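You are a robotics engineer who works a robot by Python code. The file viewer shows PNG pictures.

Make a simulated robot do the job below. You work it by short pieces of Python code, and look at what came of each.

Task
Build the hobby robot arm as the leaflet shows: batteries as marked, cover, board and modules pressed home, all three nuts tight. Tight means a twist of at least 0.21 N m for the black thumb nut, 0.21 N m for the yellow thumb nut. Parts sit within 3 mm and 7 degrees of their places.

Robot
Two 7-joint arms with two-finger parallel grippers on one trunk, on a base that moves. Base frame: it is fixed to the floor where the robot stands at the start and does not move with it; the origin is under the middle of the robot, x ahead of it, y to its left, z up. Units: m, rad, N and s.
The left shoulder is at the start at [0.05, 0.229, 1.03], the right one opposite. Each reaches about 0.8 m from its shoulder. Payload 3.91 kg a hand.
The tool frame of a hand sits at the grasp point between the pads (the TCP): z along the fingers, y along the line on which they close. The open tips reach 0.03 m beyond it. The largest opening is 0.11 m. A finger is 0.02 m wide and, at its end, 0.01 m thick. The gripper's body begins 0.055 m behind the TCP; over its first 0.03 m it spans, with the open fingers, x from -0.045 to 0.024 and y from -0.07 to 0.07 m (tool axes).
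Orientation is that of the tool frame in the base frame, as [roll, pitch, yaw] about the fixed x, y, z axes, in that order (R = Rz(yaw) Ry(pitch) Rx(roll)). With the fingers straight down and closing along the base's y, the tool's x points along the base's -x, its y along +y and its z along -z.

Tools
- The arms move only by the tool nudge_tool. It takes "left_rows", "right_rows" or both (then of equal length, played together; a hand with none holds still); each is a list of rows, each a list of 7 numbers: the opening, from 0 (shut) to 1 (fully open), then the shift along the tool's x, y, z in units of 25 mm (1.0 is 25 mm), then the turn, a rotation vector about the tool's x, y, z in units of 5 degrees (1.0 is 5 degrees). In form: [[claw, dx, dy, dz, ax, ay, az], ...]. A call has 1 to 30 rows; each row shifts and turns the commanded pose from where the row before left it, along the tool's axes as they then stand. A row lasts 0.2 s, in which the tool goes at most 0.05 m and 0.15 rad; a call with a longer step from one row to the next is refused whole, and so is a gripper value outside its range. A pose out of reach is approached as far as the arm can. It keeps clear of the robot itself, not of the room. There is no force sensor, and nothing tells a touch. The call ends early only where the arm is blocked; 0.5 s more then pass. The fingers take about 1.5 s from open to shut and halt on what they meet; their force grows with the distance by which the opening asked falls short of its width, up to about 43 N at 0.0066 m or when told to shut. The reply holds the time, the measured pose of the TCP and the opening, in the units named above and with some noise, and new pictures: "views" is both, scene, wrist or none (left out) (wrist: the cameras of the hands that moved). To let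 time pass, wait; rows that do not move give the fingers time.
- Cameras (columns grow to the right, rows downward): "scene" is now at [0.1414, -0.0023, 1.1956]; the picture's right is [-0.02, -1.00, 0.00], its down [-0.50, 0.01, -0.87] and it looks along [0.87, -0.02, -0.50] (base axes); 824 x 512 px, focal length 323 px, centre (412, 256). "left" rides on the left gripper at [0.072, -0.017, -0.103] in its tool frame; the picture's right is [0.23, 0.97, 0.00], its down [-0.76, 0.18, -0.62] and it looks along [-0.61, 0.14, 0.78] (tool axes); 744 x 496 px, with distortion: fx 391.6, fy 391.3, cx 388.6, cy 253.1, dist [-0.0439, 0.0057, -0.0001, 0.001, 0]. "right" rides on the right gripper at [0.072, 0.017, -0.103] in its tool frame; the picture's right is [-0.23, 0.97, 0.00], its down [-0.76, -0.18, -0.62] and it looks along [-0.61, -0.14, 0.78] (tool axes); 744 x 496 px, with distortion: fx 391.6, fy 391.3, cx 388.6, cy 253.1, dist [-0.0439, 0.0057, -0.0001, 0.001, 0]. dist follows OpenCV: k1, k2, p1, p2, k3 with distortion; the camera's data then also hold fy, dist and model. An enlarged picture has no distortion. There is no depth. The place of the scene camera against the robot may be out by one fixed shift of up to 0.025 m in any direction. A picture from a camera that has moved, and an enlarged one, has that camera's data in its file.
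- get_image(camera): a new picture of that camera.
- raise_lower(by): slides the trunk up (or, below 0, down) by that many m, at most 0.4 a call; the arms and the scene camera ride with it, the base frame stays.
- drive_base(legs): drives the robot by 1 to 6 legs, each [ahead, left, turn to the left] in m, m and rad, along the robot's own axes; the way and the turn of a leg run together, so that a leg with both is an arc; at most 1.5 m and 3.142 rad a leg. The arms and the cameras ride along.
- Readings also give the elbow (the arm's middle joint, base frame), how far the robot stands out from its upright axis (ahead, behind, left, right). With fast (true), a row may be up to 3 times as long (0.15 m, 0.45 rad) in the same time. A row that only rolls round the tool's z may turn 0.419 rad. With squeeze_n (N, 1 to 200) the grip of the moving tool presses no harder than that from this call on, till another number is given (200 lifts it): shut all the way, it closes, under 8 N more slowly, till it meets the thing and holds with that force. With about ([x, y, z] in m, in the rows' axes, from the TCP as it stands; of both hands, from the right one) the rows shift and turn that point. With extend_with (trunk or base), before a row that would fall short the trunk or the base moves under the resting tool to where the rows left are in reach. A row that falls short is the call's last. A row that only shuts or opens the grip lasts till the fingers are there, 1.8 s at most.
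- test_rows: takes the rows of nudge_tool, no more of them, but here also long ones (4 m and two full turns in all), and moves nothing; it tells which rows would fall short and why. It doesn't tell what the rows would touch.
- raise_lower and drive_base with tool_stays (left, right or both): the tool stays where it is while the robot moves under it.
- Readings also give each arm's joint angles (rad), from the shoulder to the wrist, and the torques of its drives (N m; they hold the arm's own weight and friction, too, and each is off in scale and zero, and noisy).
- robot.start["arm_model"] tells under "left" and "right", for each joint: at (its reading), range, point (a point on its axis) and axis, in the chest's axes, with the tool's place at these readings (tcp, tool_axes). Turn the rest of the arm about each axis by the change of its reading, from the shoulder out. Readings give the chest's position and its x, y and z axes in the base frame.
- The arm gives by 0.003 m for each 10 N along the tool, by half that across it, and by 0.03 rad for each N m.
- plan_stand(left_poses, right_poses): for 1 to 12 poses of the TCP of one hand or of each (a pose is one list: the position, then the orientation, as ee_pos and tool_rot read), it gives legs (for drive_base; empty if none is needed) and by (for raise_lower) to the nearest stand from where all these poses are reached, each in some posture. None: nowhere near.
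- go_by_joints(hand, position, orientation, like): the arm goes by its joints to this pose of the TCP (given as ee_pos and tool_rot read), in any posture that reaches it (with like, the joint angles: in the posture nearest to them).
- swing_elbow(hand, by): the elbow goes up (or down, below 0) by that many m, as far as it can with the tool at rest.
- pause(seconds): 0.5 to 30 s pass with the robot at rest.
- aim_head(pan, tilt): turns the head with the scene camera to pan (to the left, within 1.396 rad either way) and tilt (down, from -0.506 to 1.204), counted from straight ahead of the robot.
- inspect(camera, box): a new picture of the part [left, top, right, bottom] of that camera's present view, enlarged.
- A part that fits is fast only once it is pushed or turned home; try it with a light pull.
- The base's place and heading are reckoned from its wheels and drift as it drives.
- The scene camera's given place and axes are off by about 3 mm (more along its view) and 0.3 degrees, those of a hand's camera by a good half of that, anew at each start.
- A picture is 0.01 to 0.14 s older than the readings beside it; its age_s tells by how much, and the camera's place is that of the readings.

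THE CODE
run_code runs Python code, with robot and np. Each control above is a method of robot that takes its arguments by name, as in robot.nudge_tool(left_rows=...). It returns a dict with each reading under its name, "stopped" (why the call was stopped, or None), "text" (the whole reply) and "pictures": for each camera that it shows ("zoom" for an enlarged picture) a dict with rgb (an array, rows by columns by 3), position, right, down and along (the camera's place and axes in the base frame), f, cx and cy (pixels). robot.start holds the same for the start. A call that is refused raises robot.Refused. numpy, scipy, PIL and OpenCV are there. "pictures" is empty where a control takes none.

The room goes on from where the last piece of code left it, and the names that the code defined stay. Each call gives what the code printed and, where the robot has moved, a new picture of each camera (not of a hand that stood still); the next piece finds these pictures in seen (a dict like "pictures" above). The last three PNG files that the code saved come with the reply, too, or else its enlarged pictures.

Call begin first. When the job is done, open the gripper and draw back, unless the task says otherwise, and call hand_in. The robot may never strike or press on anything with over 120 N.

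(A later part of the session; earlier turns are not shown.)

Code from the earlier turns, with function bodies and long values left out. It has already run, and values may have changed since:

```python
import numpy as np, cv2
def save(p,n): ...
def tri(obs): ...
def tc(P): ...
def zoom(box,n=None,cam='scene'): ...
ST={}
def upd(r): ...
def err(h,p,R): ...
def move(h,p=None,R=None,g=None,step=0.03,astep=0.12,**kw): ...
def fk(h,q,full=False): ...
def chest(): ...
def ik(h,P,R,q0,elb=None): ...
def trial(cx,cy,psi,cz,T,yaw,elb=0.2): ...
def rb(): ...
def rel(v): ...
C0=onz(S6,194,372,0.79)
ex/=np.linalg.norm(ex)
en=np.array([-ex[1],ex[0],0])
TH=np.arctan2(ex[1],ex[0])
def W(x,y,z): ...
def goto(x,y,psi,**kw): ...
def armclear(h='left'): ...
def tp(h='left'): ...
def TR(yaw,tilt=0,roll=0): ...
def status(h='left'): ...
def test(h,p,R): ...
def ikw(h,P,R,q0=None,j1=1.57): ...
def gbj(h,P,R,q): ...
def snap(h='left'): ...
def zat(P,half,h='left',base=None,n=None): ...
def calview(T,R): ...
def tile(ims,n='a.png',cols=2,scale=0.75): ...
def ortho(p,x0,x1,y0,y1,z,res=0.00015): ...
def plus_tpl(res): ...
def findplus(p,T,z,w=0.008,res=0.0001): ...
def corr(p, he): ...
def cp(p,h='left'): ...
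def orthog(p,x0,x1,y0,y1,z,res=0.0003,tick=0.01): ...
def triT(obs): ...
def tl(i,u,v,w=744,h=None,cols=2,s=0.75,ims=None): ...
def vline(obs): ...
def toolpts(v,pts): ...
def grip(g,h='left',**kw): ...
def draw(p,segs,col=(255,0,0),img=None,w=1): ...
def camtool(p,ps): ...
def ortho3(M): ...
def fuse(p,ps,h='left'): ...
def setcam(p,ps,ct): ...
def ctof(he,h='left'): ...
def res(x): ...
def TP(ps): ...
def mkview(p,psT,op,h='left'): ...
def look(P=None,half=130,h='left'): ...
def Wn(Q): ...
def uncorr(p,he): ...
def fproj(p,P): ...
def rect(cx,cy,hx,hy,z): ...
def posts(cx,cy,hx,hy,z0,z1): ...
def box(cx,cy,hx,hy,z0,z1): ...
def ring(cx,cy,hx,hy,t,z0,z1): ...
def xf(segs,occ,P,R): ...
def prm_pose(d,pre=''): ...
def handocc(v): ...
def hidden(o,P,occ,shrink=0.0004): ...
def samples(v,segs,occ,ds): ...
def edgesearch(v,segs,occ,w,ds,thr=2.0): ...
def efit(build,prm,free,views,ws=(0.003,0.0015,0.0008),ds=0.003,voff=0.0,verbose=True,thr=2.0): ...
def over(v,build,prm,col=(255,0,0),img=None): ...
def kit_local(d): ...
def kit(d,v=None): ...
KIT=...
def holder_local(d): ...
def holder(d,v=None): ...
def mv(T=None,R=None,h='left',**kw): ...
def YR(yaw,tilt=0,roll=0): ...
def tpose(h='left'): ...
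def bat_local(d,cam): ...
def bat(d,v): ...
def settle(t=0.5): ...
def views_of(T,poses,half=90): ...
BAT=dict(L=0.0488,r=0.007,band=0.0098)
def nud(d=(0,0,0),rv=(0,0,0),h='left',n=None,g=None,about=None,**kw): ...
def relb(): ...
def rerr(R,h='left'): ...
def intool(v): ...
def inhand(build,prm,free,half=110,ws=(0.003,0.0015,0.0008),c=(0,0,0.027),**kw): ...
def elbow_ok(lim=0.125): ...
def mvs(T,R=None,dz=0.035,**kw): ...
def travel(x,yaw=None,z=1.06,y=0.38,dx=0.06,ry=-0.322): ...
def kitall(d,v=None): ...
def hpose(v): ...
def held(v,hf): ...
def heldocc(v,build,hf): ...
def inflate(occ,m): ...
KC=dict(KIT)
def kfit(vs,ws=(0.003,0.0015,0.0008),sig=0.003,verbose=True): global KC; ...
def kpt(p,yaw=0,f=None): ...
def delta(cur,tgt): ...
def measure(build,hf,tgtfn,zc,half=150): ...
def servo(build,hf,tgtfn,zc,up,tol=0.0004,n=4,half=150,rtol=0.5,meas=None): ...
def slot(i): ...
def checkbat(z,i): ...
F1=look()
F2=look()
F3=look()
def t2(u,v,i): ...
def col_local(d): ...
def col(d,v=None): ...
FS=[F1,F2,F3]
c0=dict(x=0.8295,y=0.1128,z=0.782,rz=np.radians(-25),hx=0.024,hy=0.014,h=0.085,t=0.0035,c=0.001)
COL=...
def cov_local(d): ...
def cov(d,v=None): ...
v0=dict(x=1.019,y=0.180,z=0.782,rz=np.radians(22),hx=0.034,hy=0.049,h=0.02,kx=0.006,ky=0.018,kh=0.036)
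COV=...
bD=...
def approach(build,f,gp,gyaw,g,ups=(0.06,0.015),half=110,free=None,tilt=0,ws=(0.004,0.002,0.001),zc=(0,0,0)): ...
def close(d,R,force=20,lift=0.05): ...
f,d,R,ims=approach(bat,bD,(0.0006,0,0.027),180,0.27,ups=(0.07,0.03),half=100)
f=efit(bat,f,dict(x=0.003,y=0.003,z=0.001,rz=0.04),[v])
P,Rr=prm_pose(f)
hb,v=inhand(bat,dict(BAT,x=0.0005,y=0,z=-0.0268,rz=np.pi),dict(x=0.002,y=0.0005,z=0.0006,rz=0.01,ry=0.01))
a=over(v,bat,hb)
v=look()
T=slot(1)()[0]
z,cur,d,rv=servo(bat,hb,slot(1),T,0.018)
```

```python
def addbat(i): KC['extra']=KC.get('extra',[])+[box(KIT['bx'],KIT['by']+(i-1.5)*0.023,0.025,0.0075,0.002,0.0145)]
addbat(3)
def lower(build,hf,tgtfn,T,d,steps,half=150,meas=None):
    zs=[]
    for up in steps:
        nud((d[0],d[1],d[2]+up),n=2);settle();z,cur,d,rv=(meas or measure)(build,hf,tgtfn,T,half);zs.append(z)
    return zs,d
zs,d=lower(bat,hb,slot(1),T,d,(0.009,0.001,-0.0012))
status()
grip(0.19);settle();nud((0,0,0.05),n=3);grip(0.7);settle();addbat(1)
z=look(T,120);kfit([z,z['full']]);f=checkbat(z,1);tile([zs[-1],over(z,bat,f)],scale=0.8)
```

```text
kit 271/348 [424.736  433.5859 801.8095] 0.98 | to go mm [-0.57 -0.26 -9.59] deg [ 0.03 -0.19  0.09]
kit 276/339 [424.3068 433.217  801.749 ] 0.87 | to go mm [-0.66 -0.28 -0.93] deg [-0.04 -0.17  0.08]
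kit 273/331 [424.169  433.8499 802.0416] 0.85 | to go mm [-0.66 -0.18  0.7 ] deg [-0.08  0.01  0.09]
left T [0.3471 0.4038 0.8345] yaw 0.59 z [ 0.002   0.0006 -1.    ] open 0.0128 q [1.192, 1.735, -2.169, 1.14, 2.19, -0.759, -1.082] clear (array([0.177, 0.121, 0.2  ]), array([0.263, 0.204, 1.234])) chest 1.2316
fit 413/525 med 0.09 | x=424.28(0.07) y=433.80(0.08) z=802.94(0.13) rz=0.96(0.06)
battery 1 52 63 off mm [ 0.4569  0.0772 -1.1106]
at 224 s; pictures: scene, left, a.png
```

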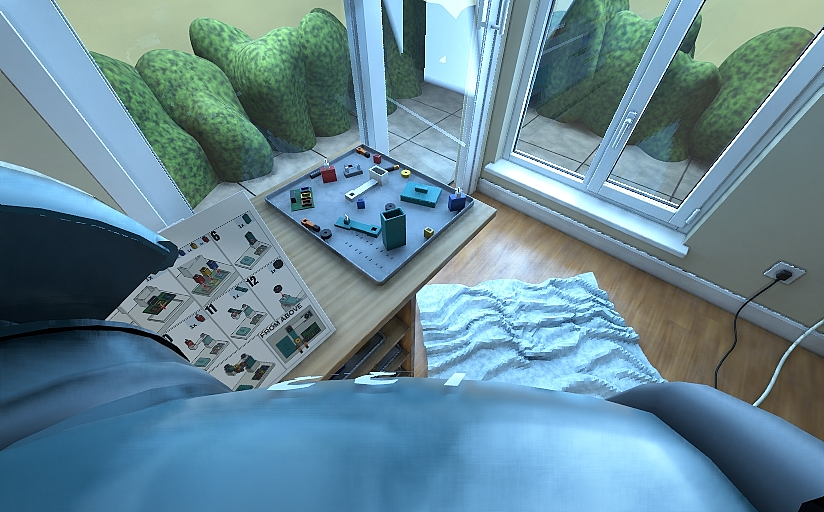

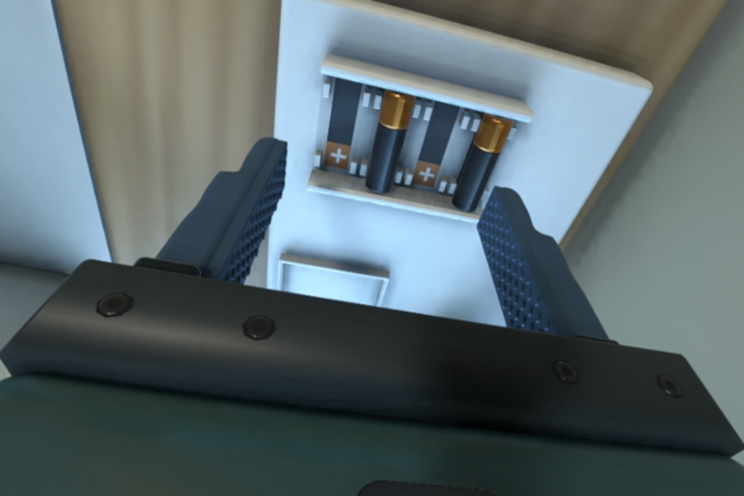

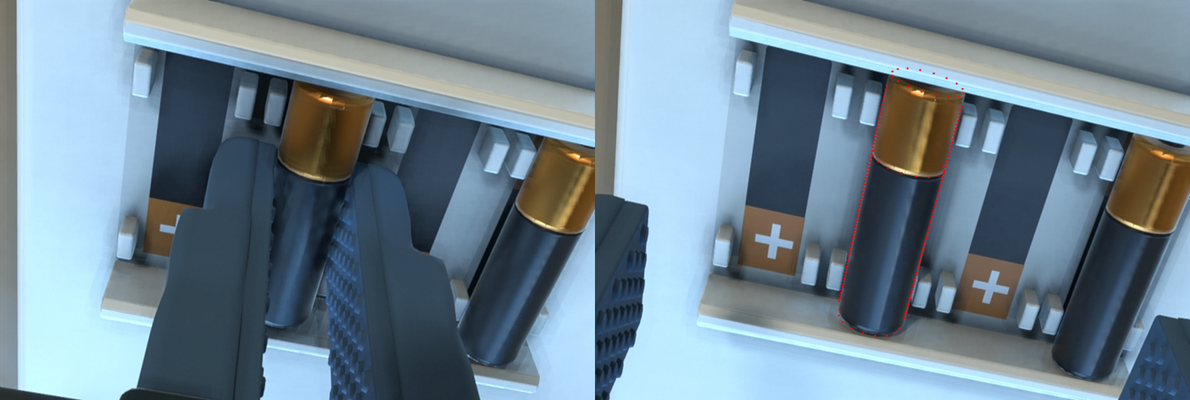

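```python
travel(0.80,yaw=90)
mvs((0.895,0.44,0.95),YR(90,-12));settle();status()
vC=look((0.895,0.47,0.79),110)
mvs((0.93,0.44,0.97),YR(150));settle();vC2=look((0.895,0.47,0.79),110)
mvs((1.03,0.33,0.98),YR(150));settle();v=look()
bB=efit(bat,dict(BAT,x=1.053,y=0.327,z=0.788,rz=np.radians(-27)),dict(x=0.004,y=0.004,z=0.001,rz=0.08),[v],ws=(0.006,0.004,0.002,0.001))
f,d,R,ims=approach(bat,bB,(0.0006,0,0.027),180,0.25,ups=(0.06,0.02),half=100)
status();print(d);tile([vC,vC2]+ims,scale=0.8)
```

```text
drive None dt 2.8 [ 0.7986 -0.3228  0.    ] 0.20492850524616857
left T [0.8958 0.4396 0.9495] yaw 90.27 z [-0.0086 -0.2075 -0.9782] open 0.0765 q [0.813, 1.517, -1.211, 0.707, 1.953, -1.475, 0.496] clear (array([0.238, 0.238, 0.391]), array([0.772, 0.217, 1.214])) chest 1.233
fit 37/47 med 0.13 | x=1054.79(0.23) y=329.05(0.14) z=787.56(0.92) rz=-24.00(0.44)
fit 60/63 med 0.16 | x=1053.29(0.27) y=328.45(0.11) z=787.30(0.70) rz=-24.13(0.36)
fit 63/63 med 0.13 | x=1054.46(0.29) y=328.07(0.10) z=787.15(0.61) rz=-24.12(0.33)
left T [1.0555 0.3281 0.8326] yaw 156.16 z [ 0.0019  0.0042 -1.    ] open 0.0277 q [0.726, 1.306, -1.189, 1.171, 1.548, -1.086, 2.353] clear (array([0.246, 0.246, 0.477]), array([0.815, 0.211, 1.164])) chest 1.2333
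[-0.001  -0.0005 -0.0188]
at 249 s; pictures: scene, right, left, a.png
```

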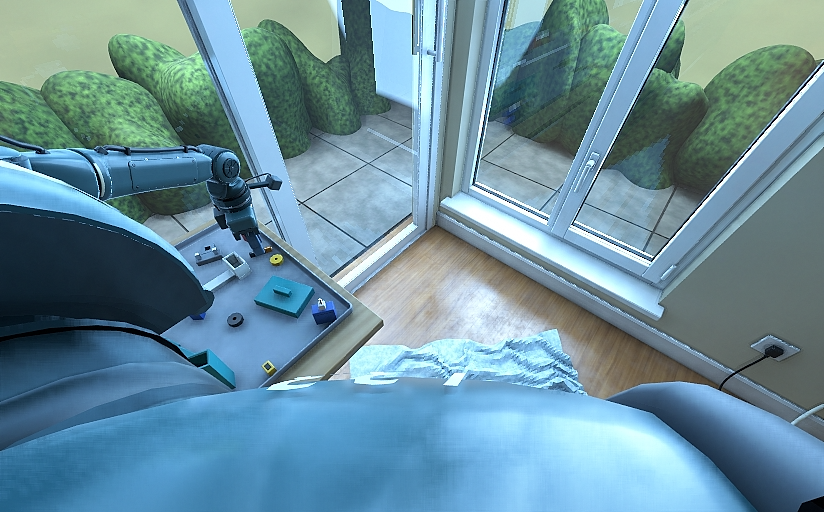

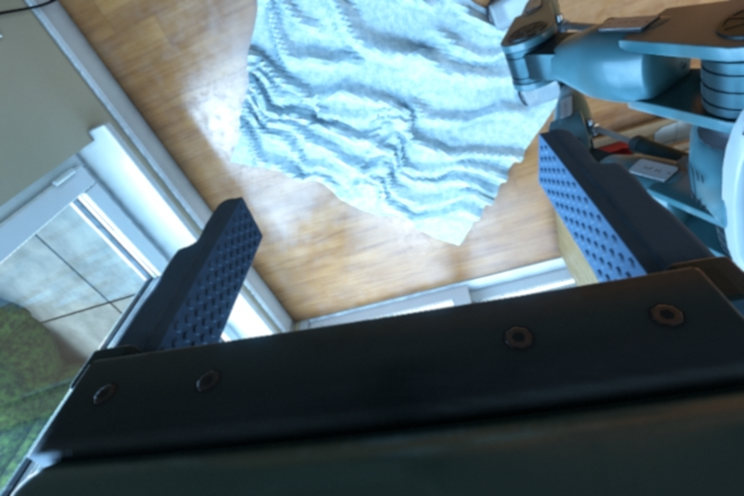

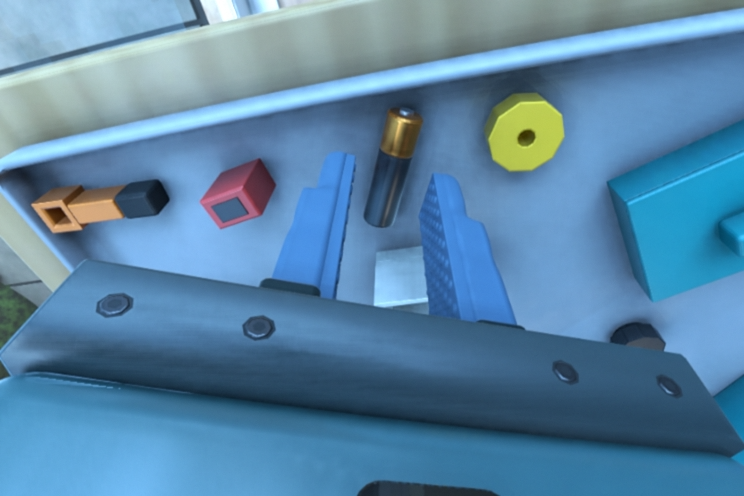

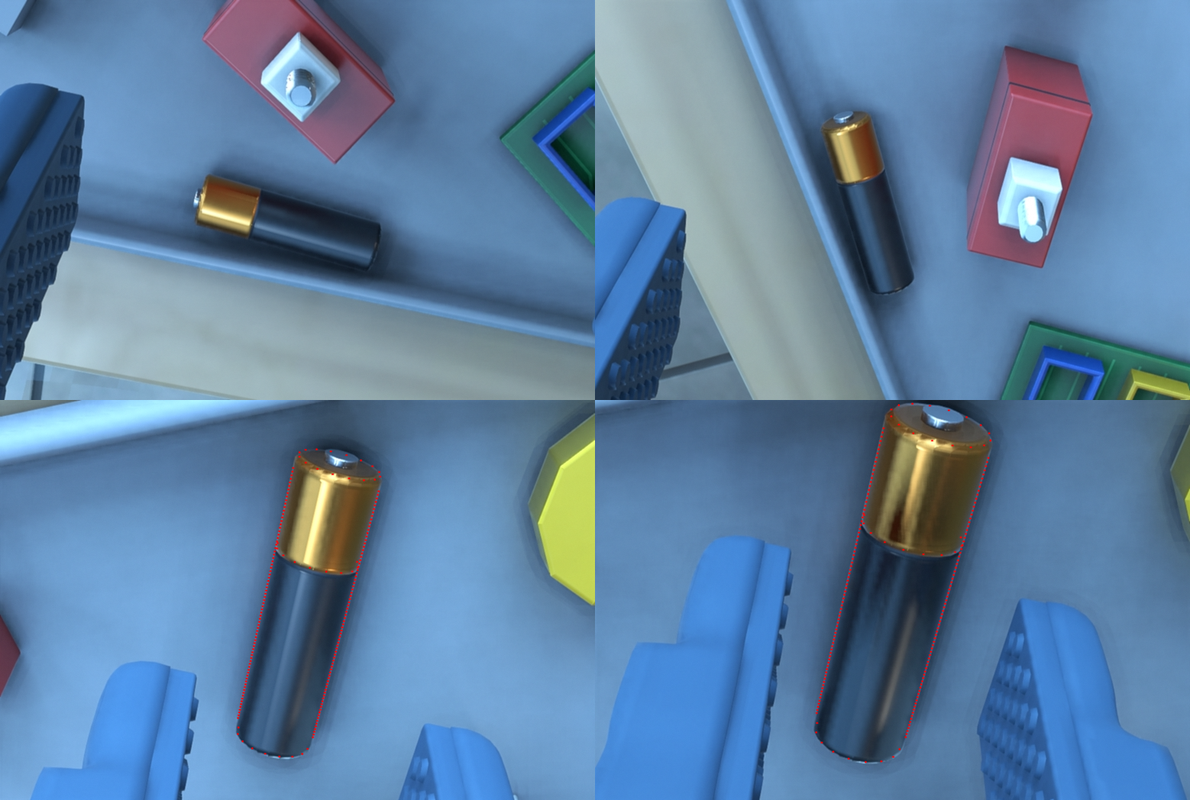

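```python
def travel(x,yaw=None,z=1.06,y=0.38,dx=0.06,ry=-0.322):
    P,R=tpose();cx=tc(rb()[0])[0]
    if P[2]<z-0.01: mvs((P[0],P[1],z))
    mvs((P[0] if P[0]>0.7 and P[1]<0.33 else cx+dx,y,z),R if yaw is None else YR(yaw))
    mvs((cx+dx,y,z))
    if ST['left_elbow'][2]<ST['chest position'][2]: upd(robot.swing_elbow(hand='left',by=float(ST['chest position'][2]+0.015-ST['left_elbow'][2])))
    assert armclear()[1][2]>1.19,armclear()
    print('travel q',ST['left_joint angles'])
    goto(x,ry,0.2)
def findkit(build=None,hf=None):
    settle();v=look()
    if build: v['occ']=inflate(heldocc(v,build,hf),0.002)
    f=kfit([v],ws=(0.006,0.004,0.002,0.001),sig=0.005);return v
close(d+[0,0,0.0004],R,lift=0.1)
hb,v=inhand(bat,dict(BAT,x=0.0005,y=0,z=-0.0272,rz=np.pi),dict(x=0.002,y=0.0005,z=0.0006,rz=0.01,ry=0.01));a=over(v,bat,hb)
travel(0.36,yaw=160)
T=slot(0)()[0]
mvs(T+[0,0.02,0.027+0.09],YR(180.8));findkit(bat,hb)
T=slot(0)()[0];mvs(T+[0,0,0.027+0.04],YR(180.8));settle()
z,cur,d,rv=servo(bat,hb,slot(0),T,0.018)
tile([a,over(z,kitall,KC)],scale=0.8);status()
```

```text
opening 0.0128 0.0128 [1.0542 0.3278 0.9164]
fit 28/33 med 0.09 | x=0.37(0.28) y=0.16(0.17) z=-27.22(0.53) rz=180.04(0.37) ry=0.11(0.52)
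travel q [0.984, 2.032, -1.25, 1.497, 1.841, -1.381, 2.066]
drive None dt 2.7 [ 0.3637 -0.32    0.    ] 0.19692850524616856
fit 223/240 med 0.11 | x=427.29(0.07) y=438.11(0.12) z=802.45(0.17) rz=0.78(0.07)
kit 341/371 [427.4367 438.0536 802.0731] 0.74 | to go mm [  0.1    0.24 -40.53] deg [-0.06 -0.15 -0.06]
kit 307/333 [426.8347 439.0492 802.0411] 0.68 | to go mm [ -0.12  -0.07 -18.98] deg [-0.01 -0.09 -0.1 ]
left T [0.35   0.3861 0.8546] yaw 180.68 z [-0.      0.0006 -1.    ] open 0.0128 q [1.031, 1.845, -1.977, 1.309, 2.089, -0.752, 2.161] clear (array([0.2  , 0.128, 0.18 ]), array([0.249, 0.198, 1.258])) chest 1.2304
at 269 s; pictures: scene, right, left, a.png
```

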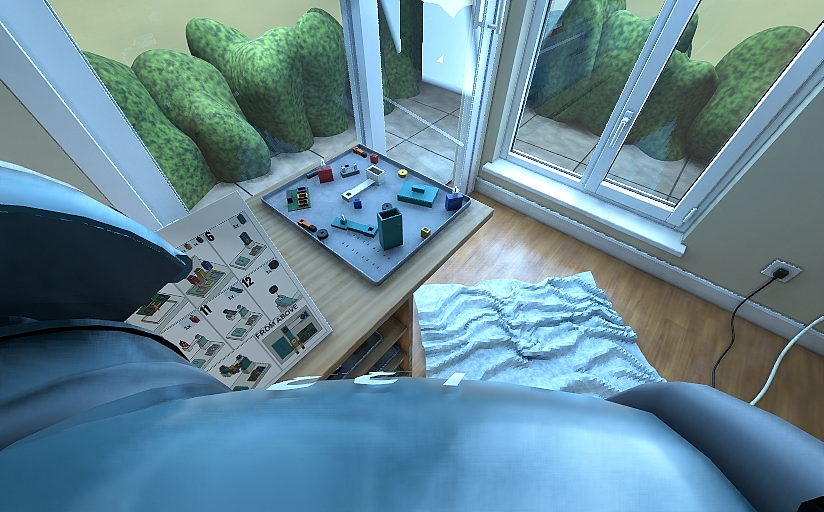

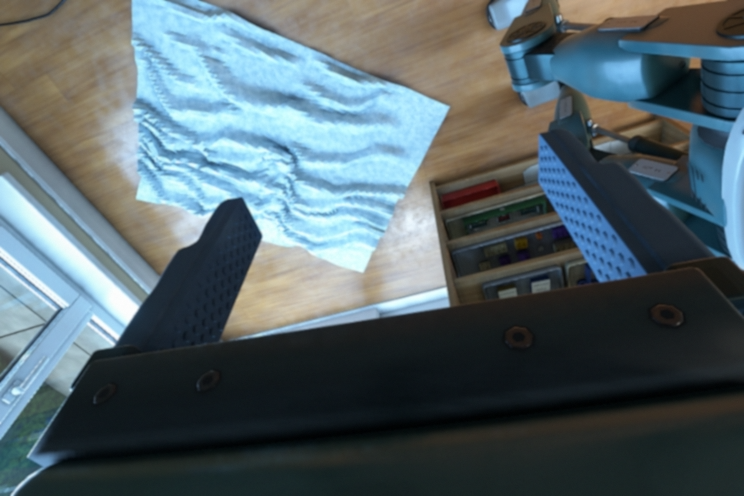

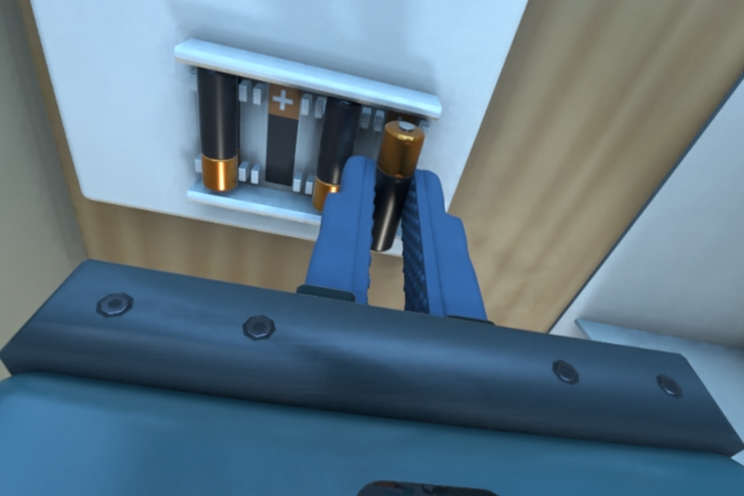

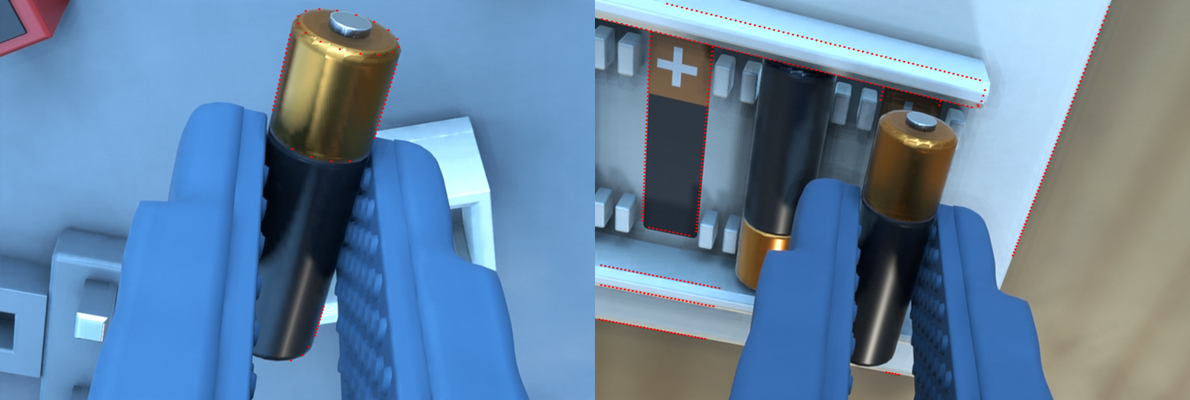

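```python
zs,d=lower(bat,hb,slot(0),T,d,(0.010,0.0055))
grip(0.17);settle();z1=look(T,130);nud((0,0,0.05),n=3);grip(0.7);settle();addbat(0)
z=look(slot(1)()[0],130);kfit([z,z['full']]);f=checkbat(z,0);checkbat(z,1);checkbat(z,3);tile([z1,over(z,bat,f)],scale=0.8)
def reanchor():
    global C0,TH,ex,en
    Pw=W(KC['x'],KC['y'],0);TH=TH+KC['rz']-KIT['rz'];ex=np.array([np.cos(TH),np.sin(TH),0]);en=np.array([-ex[1],ex[0],0])
    C0=Pw-KIT['x']*ex-KIT['y']*en;C0[2]=0.79
    KC.update({k:KIT[k] for k in('x','y','rz')});print('robot at',tc(rb()[0]),rb()[1]-TH)
reanchor()
```

```text
kit 303/323 [427.5066 439.1269 802.4066] 0.69 | to go mm [ 0.33  0.24 -8.86] deg [-0.06 -0.17 -0.11]
kit 303/323 [427.1088 438.3594 802.1707] 0.7 | to go mm [ 0.31  0.6  -5.64] deg [ 0.01 -0.23 -0.06]
fit 381/397 med 0.10 | x=427.38(0.06) y=439.65(0.10) z=801.93(0.12) rz=0.71(0.06)
battery 0 47 63 off mm [ 0.0986 -0.497   0.8262]
battery 1 52 64 off mm [-0.0852 -0.6188 -1.0447]
battery 3 45 52 off mm [-0.1451  0.1097 -1.3141]
robot at [ 0.3623 -0.326   0.    ] 0.19979776849012965
at 275 s; pictures: scene, left, a.png
```

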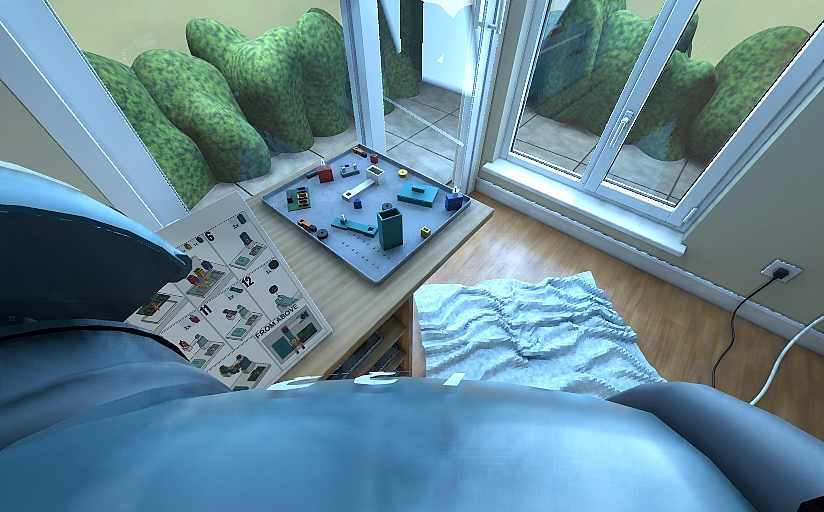

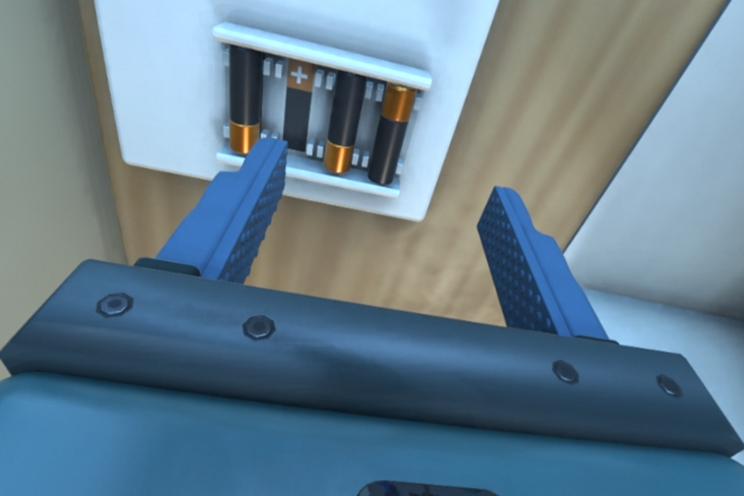

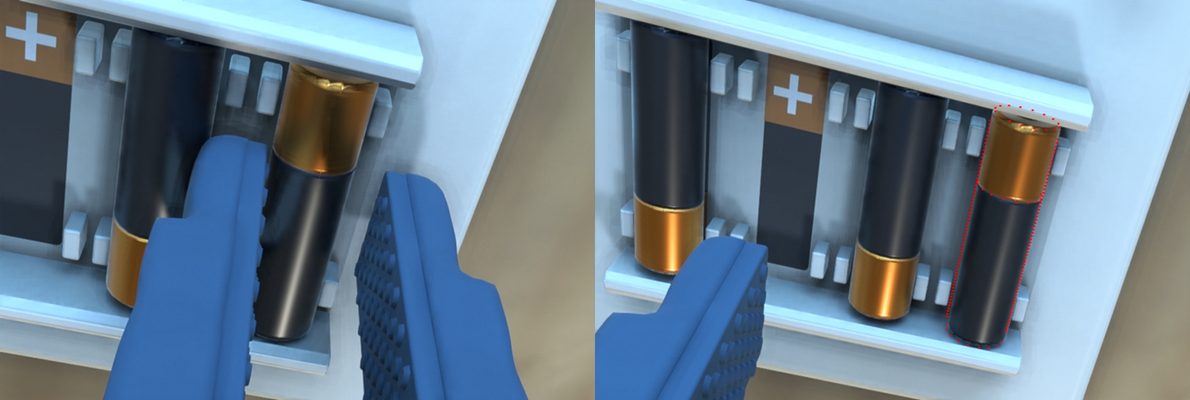

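```python
T=slot(0)()[0]
vs0=[]
for P,R in[(T+[0,0.01,0.085],YR(180.8)),(T+[0,0.0,0.085],YR(90,10)),(T+[0,0.01,0.085],YR(10))]:
    mvs(P,R);settle();z=look(T+[0,0.012,0],100);k=kfit([z,z['full']],verbose=False)
    # shift the view so that the kit sits at its nominal place
    z['position']=z['position']+prm_pose(KIT)[0]-prm_pose(k)[0];z['pose']=(z['pose'][0]+prm_pose(KIT)[0]-prm_pose(k)[0],z['pose'][1])
    z['occ']=xf([],holder_local(KIT)[1],*prm_pose(KIT))[1];vs0.append(z)
fs=[]
for i in(0,1):
    P,R=kpt((KIT['bx'],KIT['by']+(i-1.5)*0.023,0.007),180 if i%2 else 0,KIT)
    f=efit(bat,dict(BAT,x=P[0],y=P[1],z=P[2],rz=np.arctan2(R[1,0],R[0,0]),ry=0),dict(x=0.001,y=0.001,z=0.002,rz=0.02,ry=0.05),vs0,ws=(0.002,0.001,0.0007));print((prm_pose(f)[0]-P)*1000);fs.append(f)
tile([over(v,bat,fs[0]) for v in vs0],cols=3,scale=0.6)
```

```text
swing 0.123 -> [0.24  0.126 0.144] [0.831, 1.986, -1.773, 1.543, 1.831, -0.604, 0.841]
fit 142/165 med 0.13 | x=346.46(0.09) y=380.08(0.06) z=810.87(0.17) rz=1.48(0.24) ry=0.89(0.57)
[-0.7197 -0.4936  0.9044]
fit 142/162 med 0.14 | x=347.96(0.09) y=403.04(0.07) z=810.61(0.18) rz=-179.07(0.28) ry=0.29(0.61)
[ 1.1352 -0.5274  0.6367]
at 284 s; pictures: scene, left, a.png
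```

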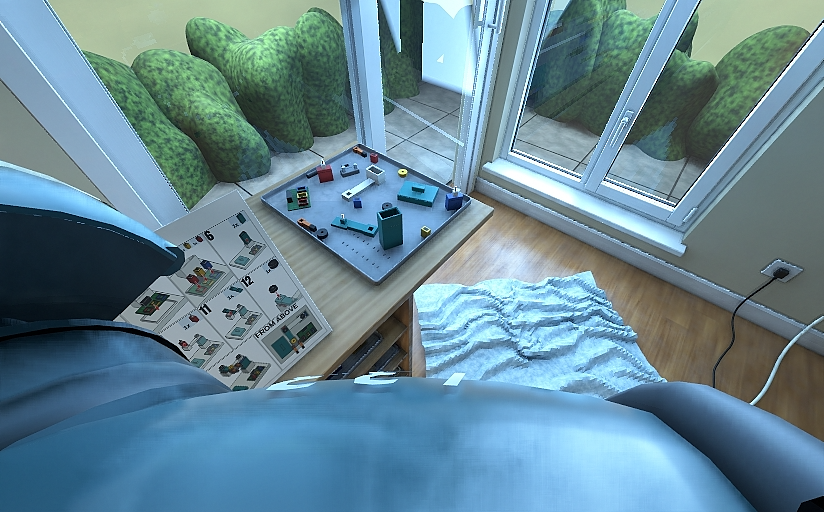

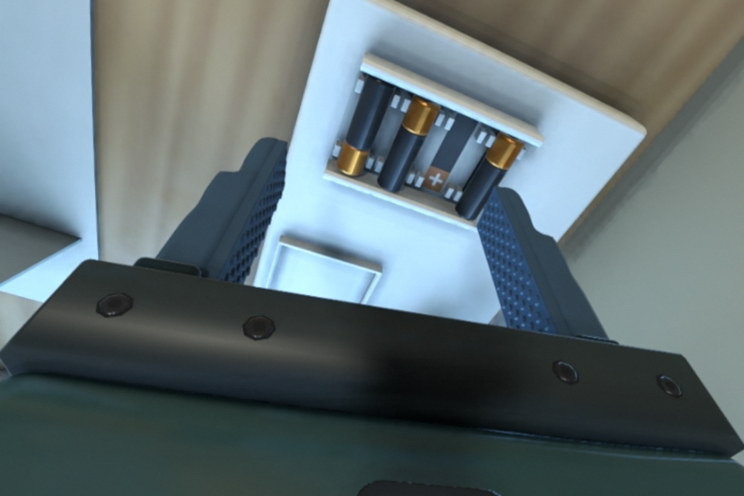

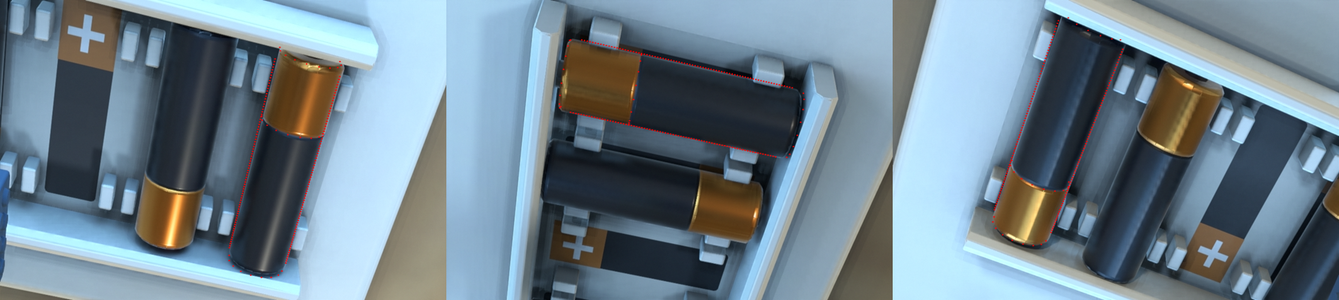

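```python
bC=efit(bat,dict(BAT,x=0.898,y=0.472,z=0.788,rz=0.0),dict(x=0.005,y=0.005,z=0.001,rz=0.08),[vC,vC2],ws=(0.008,0.005,0.002,0.001),voff=0.0004)
tile([orthog(v,0.84,0.96,0.40,0.52,z,0.00025) for z in(0.781,0.80) for v in(vC,vC2)],scale=1)
travel(0.82,yaw=90)
mvs((0.897,0.46,0.96),YR(90));status()
```

```text
fit 86/124 med 0.24 | x=896.59(0.32) y=477.23(0.34) z=787.50(0.70) rz=-4.39(0.33)
travel q [0.766, 2.066, -1.176, 1.478, 1.969, -1.285, 0.801]
drive None dt 3.1 [ 0.8219 -0.3237  0.    ] 0.19579776849012964
left T [0.8959 0.4604 0.9609] yaw 89.92 z [-0.0046 -0.003  -1.    ] open 0.0765 q [0.738, 1.684, -1.241, 0.939, 1.95, -1.23, 0.576] clear (array([0.249, 0.249, 0.395]), array([0.755, 0.213, 1.245])) chest 1.2288
at 295 s; pictures: scene, right, left, a.png
```

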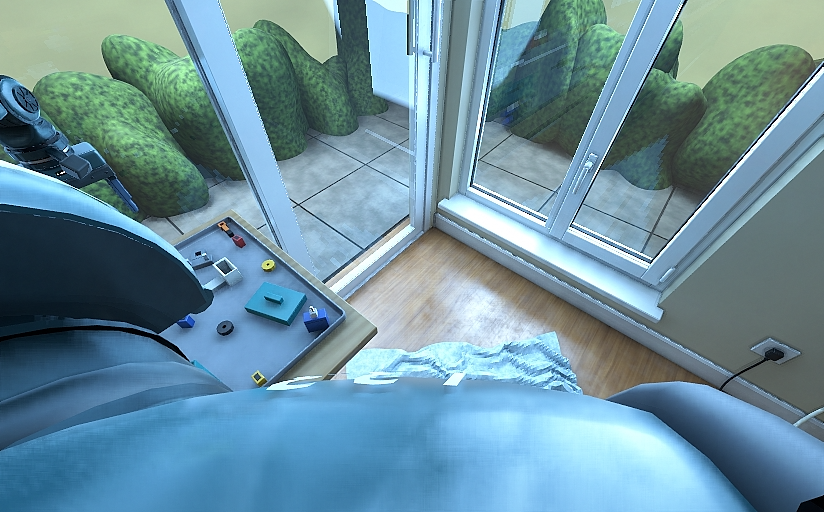

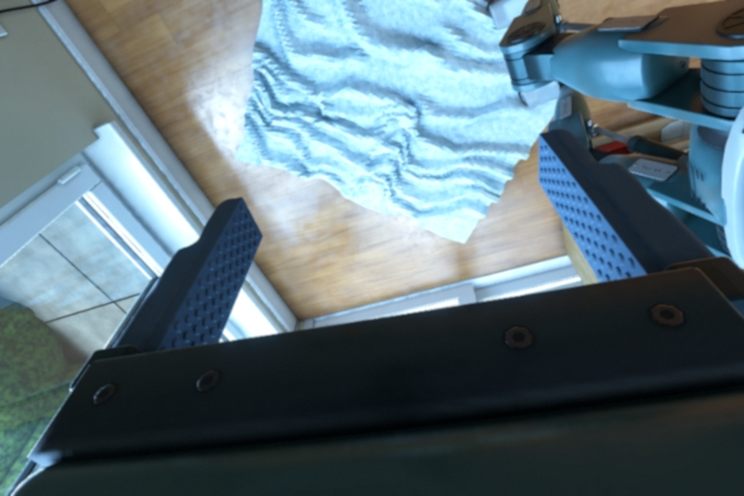

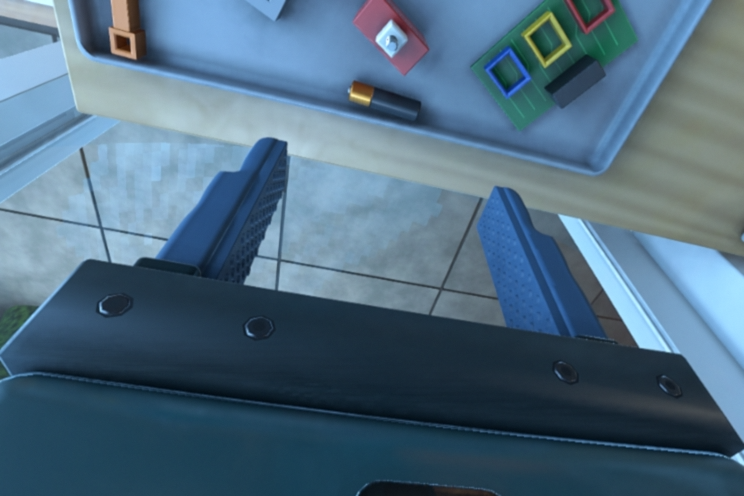

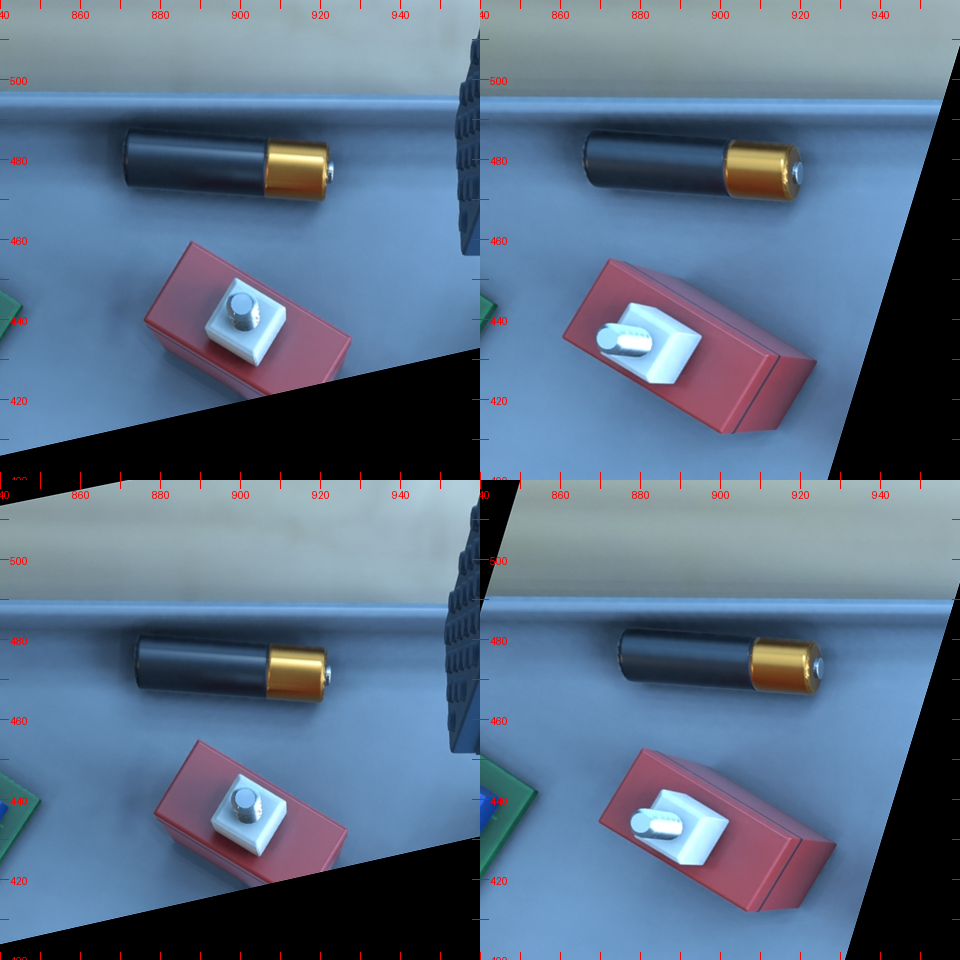

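```python
v=look();bC=efit(bat,bC,dict(x=0.005,y=0.005,z=0.001,rz=0.03),[v],ws=(0.006,0.004,0.002,0.001))
f,d,R,ims=approach(bat,bC,(0.0006,-0.005,0.0272),90,0.53,ups=(0.06,0.016),half=120)
status();print(d);tile(ims,scale=0.9)
```

```text
fit 22/59 med 0.45 | x=896.14(0.19) y=479.75(0.34) z=786.99(0.92) rz=-2.21(0.61)
fit 30/56 med 0.12 | x=895.26(0.21) y=481.20(0.40) z=786.83(0.85) rz=-0.24(0.58)
fit 32/56 med 0.20 | x=895.50(0.22) y=483.74(0.42) z=786.82(0.78) rz=-2.92(0.55)
left T [0.8955 0.4754 0.8294] yaw 89.69 z [-0.0046 -0.007  -1.    ] open 0.0584 q [0.641, 1.229, -1.288, 0.274, 2.103, -1.155, 0.253] clear (array([0.261, 0.261, 0.408]), array([0.842, 0.205, 1.134])) chest 1.2288
[ 0.      0.0026 -0.0159]
at 301 s; pictures: scene, left, a.png
```

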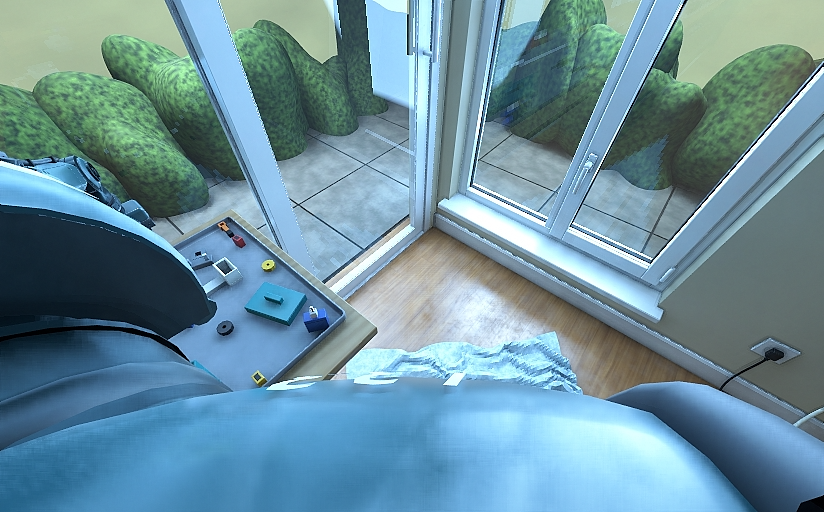

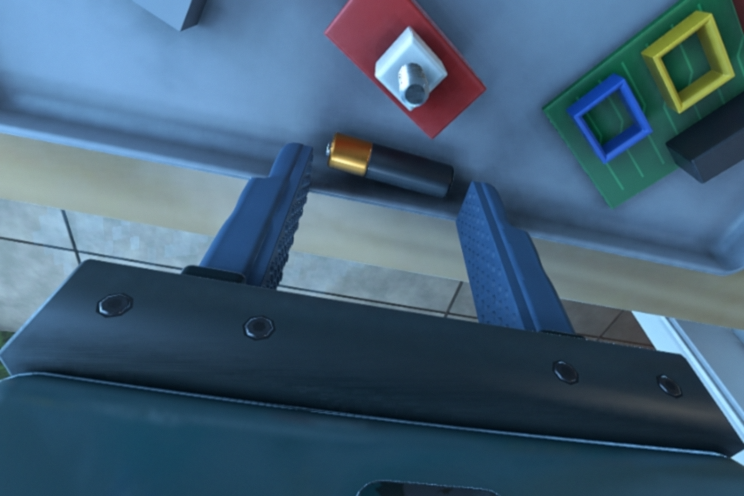

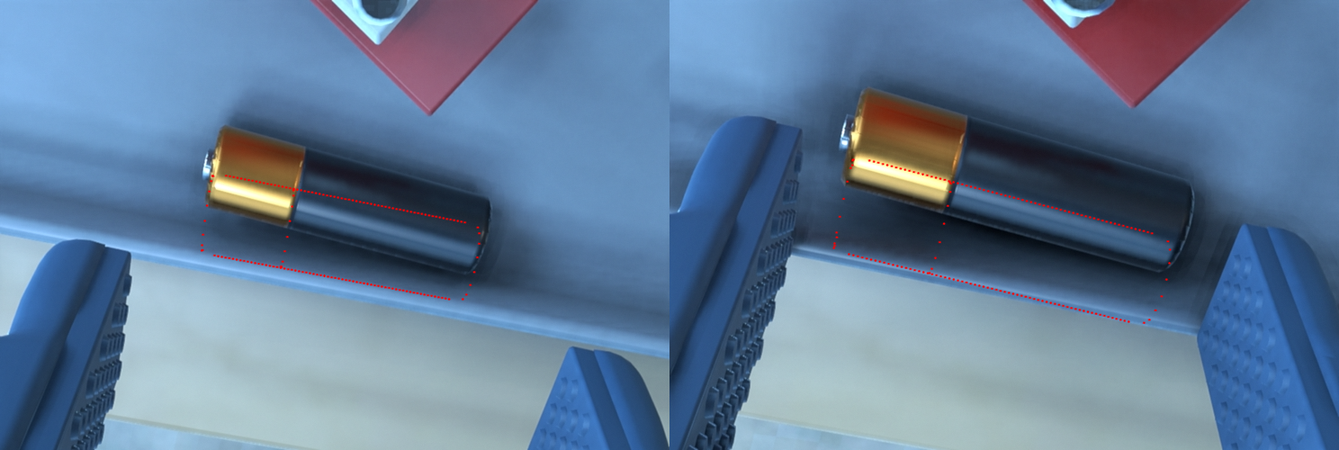

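```python
def score(build,prm,views,w=0.0006,ds=0.003):
    s=0;n=0
    for v in views:
        m=edgesearch(v,*build(prm,v),w,ds)
        if m is not None: s+=m['w'].sum();n+=m['ntot']
    return s/max(n,1)
def mfit(build,prm,free,views,rng=0.008,st=0.004,yaws=(0,),ws=(0.003,0.0015,0.0008),**kw):
    best=None
    for dx in np.arange(-rng,rng+1e-6,st):
        for dy in np.arange(-rng,rng+1e-6,st):
            for a in yaws:
                f=efit(build,dict(prm,x=prm['x']+dx,y=prm['y']+dy,rz=prm['rz']+np.radians(a)),free,views,ws=ws[:2],verbose=False,**kw);s=score(build,f,views)
                if best is None or s>best[0]: best=(s,f)
    print('score',round(best[0],2));return efit(build,dict(best[1],z=prm['z']),free,views,ws=ws[1:],**kw)
nud((0,0,0.05),n=2)
upd(robot.raise_lower(by=-0.07,tool_stays='left'));settle();status()
v=look((0.896,0.474,0.788),110)
bC=mfit(bat,dict(BAT,x=0.896,y=0.474,z=0.7875,rz=-0.07),dict(x=0.003,y=0.003,z=0.0007,rz=0.04),[v],rng=0.004)
f,d,R,ims=approach(bat,bC,(0.0006,-0.005,0.0272),90,0.53,ups=(0.045,0.016),half=120,ws=(0.002,0.001,0.0007))
status();print(d);tile(ims,scale=0.9)
```

```text
left T [0.8952 0.4772 0.8803] yaw 89.63 z [-0.0047 -0.009  -0.9999] open 0.0584 q [0.834, 1.59, -1.309, 0.771, 1.93, -1.265, 0.494] clear (array([0.207, 0.207, 0.405]), array([0.775, 0.217, 1.155])) chest 1.1605
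score 0.88
fit 53/62 med 0.10 | x=895.28(0.12) y=473.69(0.22) z=787.48(0.57) rz=-4.78(0.44)
fit 49/56 med 0.07 | x=894.90(0.14) y=473.27(0.33) z=787.55(0.69) rz=-4.48(0.46)
fit 49/56 med 0.07 | x=895.35(0.13) y=474.23(0.34) z=787.78(0.61) rz=-4.68(0.45)
left T [0.8956 0.4697 0.8296] yaw 85.68 z [-0.0073  0.0046 -1.    ] open 0.0584 q [0.744, 1.532, -1.389, 0.752, 2.047, -1.124, 0.405] clear (array([0.209, 0.209, 0.402]), array([0.786, 0.217, 1.14 ])) chest 1.1605
[-0.0001 -0.0012 -0.0145]
at 307 s; pictures: scene, right, left, a.png
```

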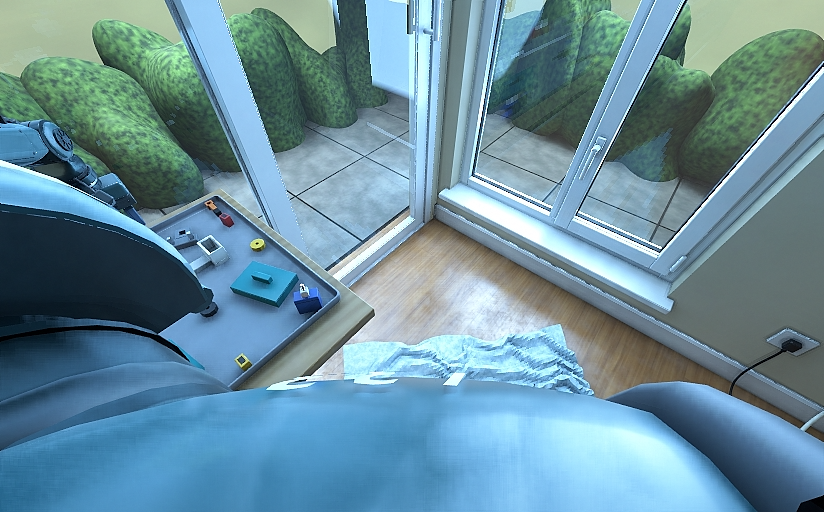

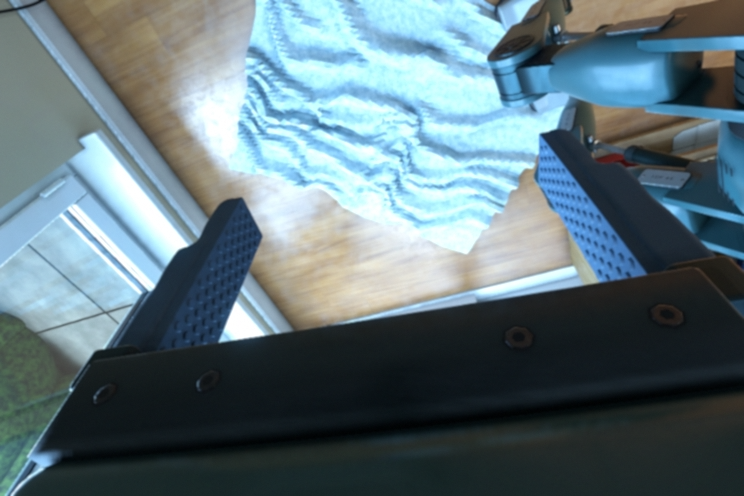

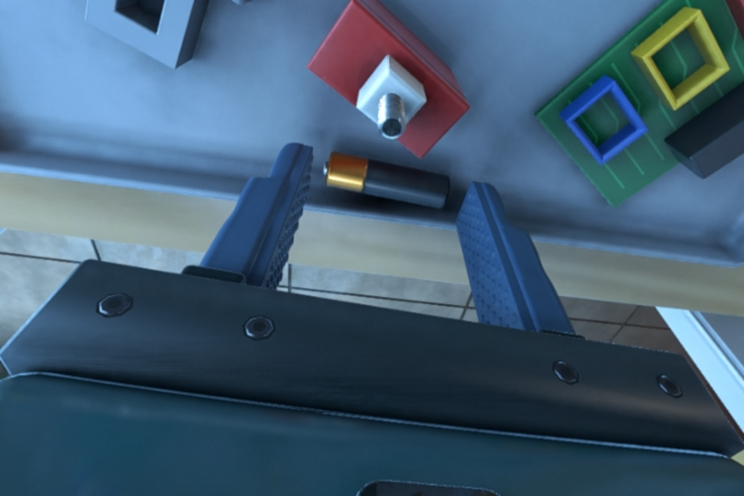

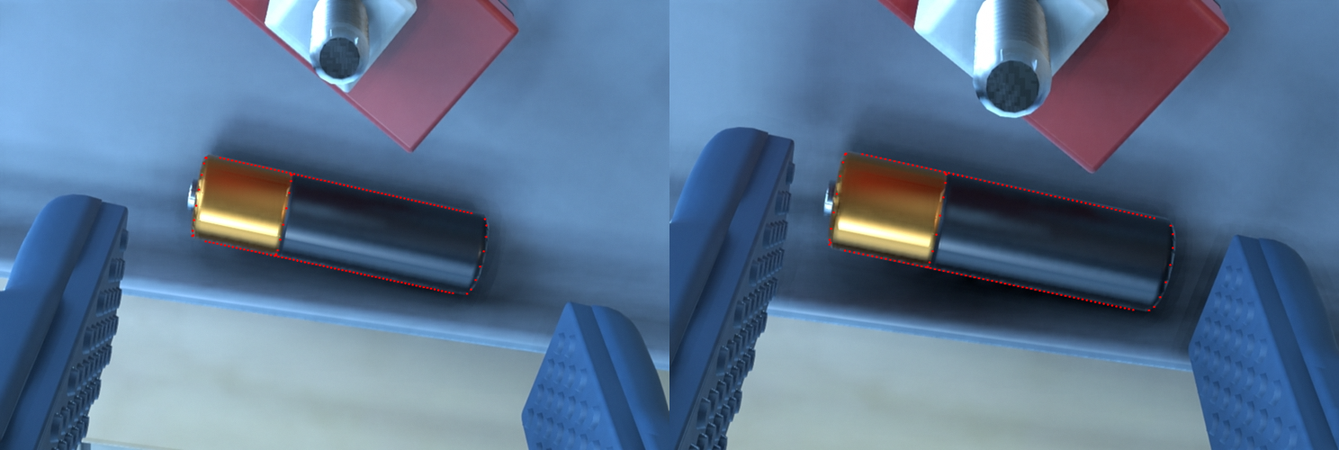

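```python
close(d,R,lift=0.1)
hb,v=inhand(bat,dict(BAT,x=0.005,y=0.0006,z=-0.0272,rz=-np.pi/2),dict(x=0.002,y=0.001,z=0.0006,rz=0.02,ry=0.02),half=120);a=over(v,bat,hb);save(a,'a.png')
assert 0.046<ST['left_opening']<0.052
upd(robot.raise_lower(by=float(1.228-ST['chest position'][2])))
travel(0.36,yaw=90,y=0.40)
T=slot(2)()[0]
mvs(T+[0,0.0,0.027+0.09],YR(90.8));findkit(bat,hb)
T=slot(2)()[0];mvs(T+[0,-0.005,0.027+0.045],YR(90.8));settle()
z,cur,d,rv=servo(bat,hb,slot(2),T,0.022)
tile([a,over(z,kitall,KC)],scale=0.8);status()
```

```text
opening 0.0487 0.0487 [0.8958 0.4686 0.9147]
fit 36/39 med 0.05 | x=5.86(0.35) y=0.89(0.21) z=-27.18(0.57) rz=-89.70(0.66) ry=-0.31(0.97)
travel q [0.881, 1.997, -1.19, 1.384, 1.888, -1.37, 0.787]
drive None dt 2.6 [ 0.3587 -0.3196  0.    ] 0.20179776849012965
fit 446/460 med 0.10 | x=426.09(0.04) y=436.72(0.06) z=802.36(0.09) rz=0.68(0.03)
kit 430/451 [425.8747 437.3171 802.796 ] 0.62 | to go mm [  1.44  -0.34 -44.16] deg [-0.    0.67 -0.54]
kit 279/311 [426.0033 436.9118 801.8446] 0.62 | to go mm [ -0.2    0.21 -22.62] deg [-0.04 -0.06 -0.07]
left T [0.349  0.4246 0.8588] yaw 90.32 z [-0.0076 -0.     -1.    ] open 0.0487 q [0.96, 1.747, -1.909, 1.101, 2.22, -0.836, 0.456] clear (array([0.184, 0.141, 0.22 ]), array([0.265, 0.21 , 1.242])) chest 1.2266
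at 325 s; pictures: scene, right, left, a.png
```

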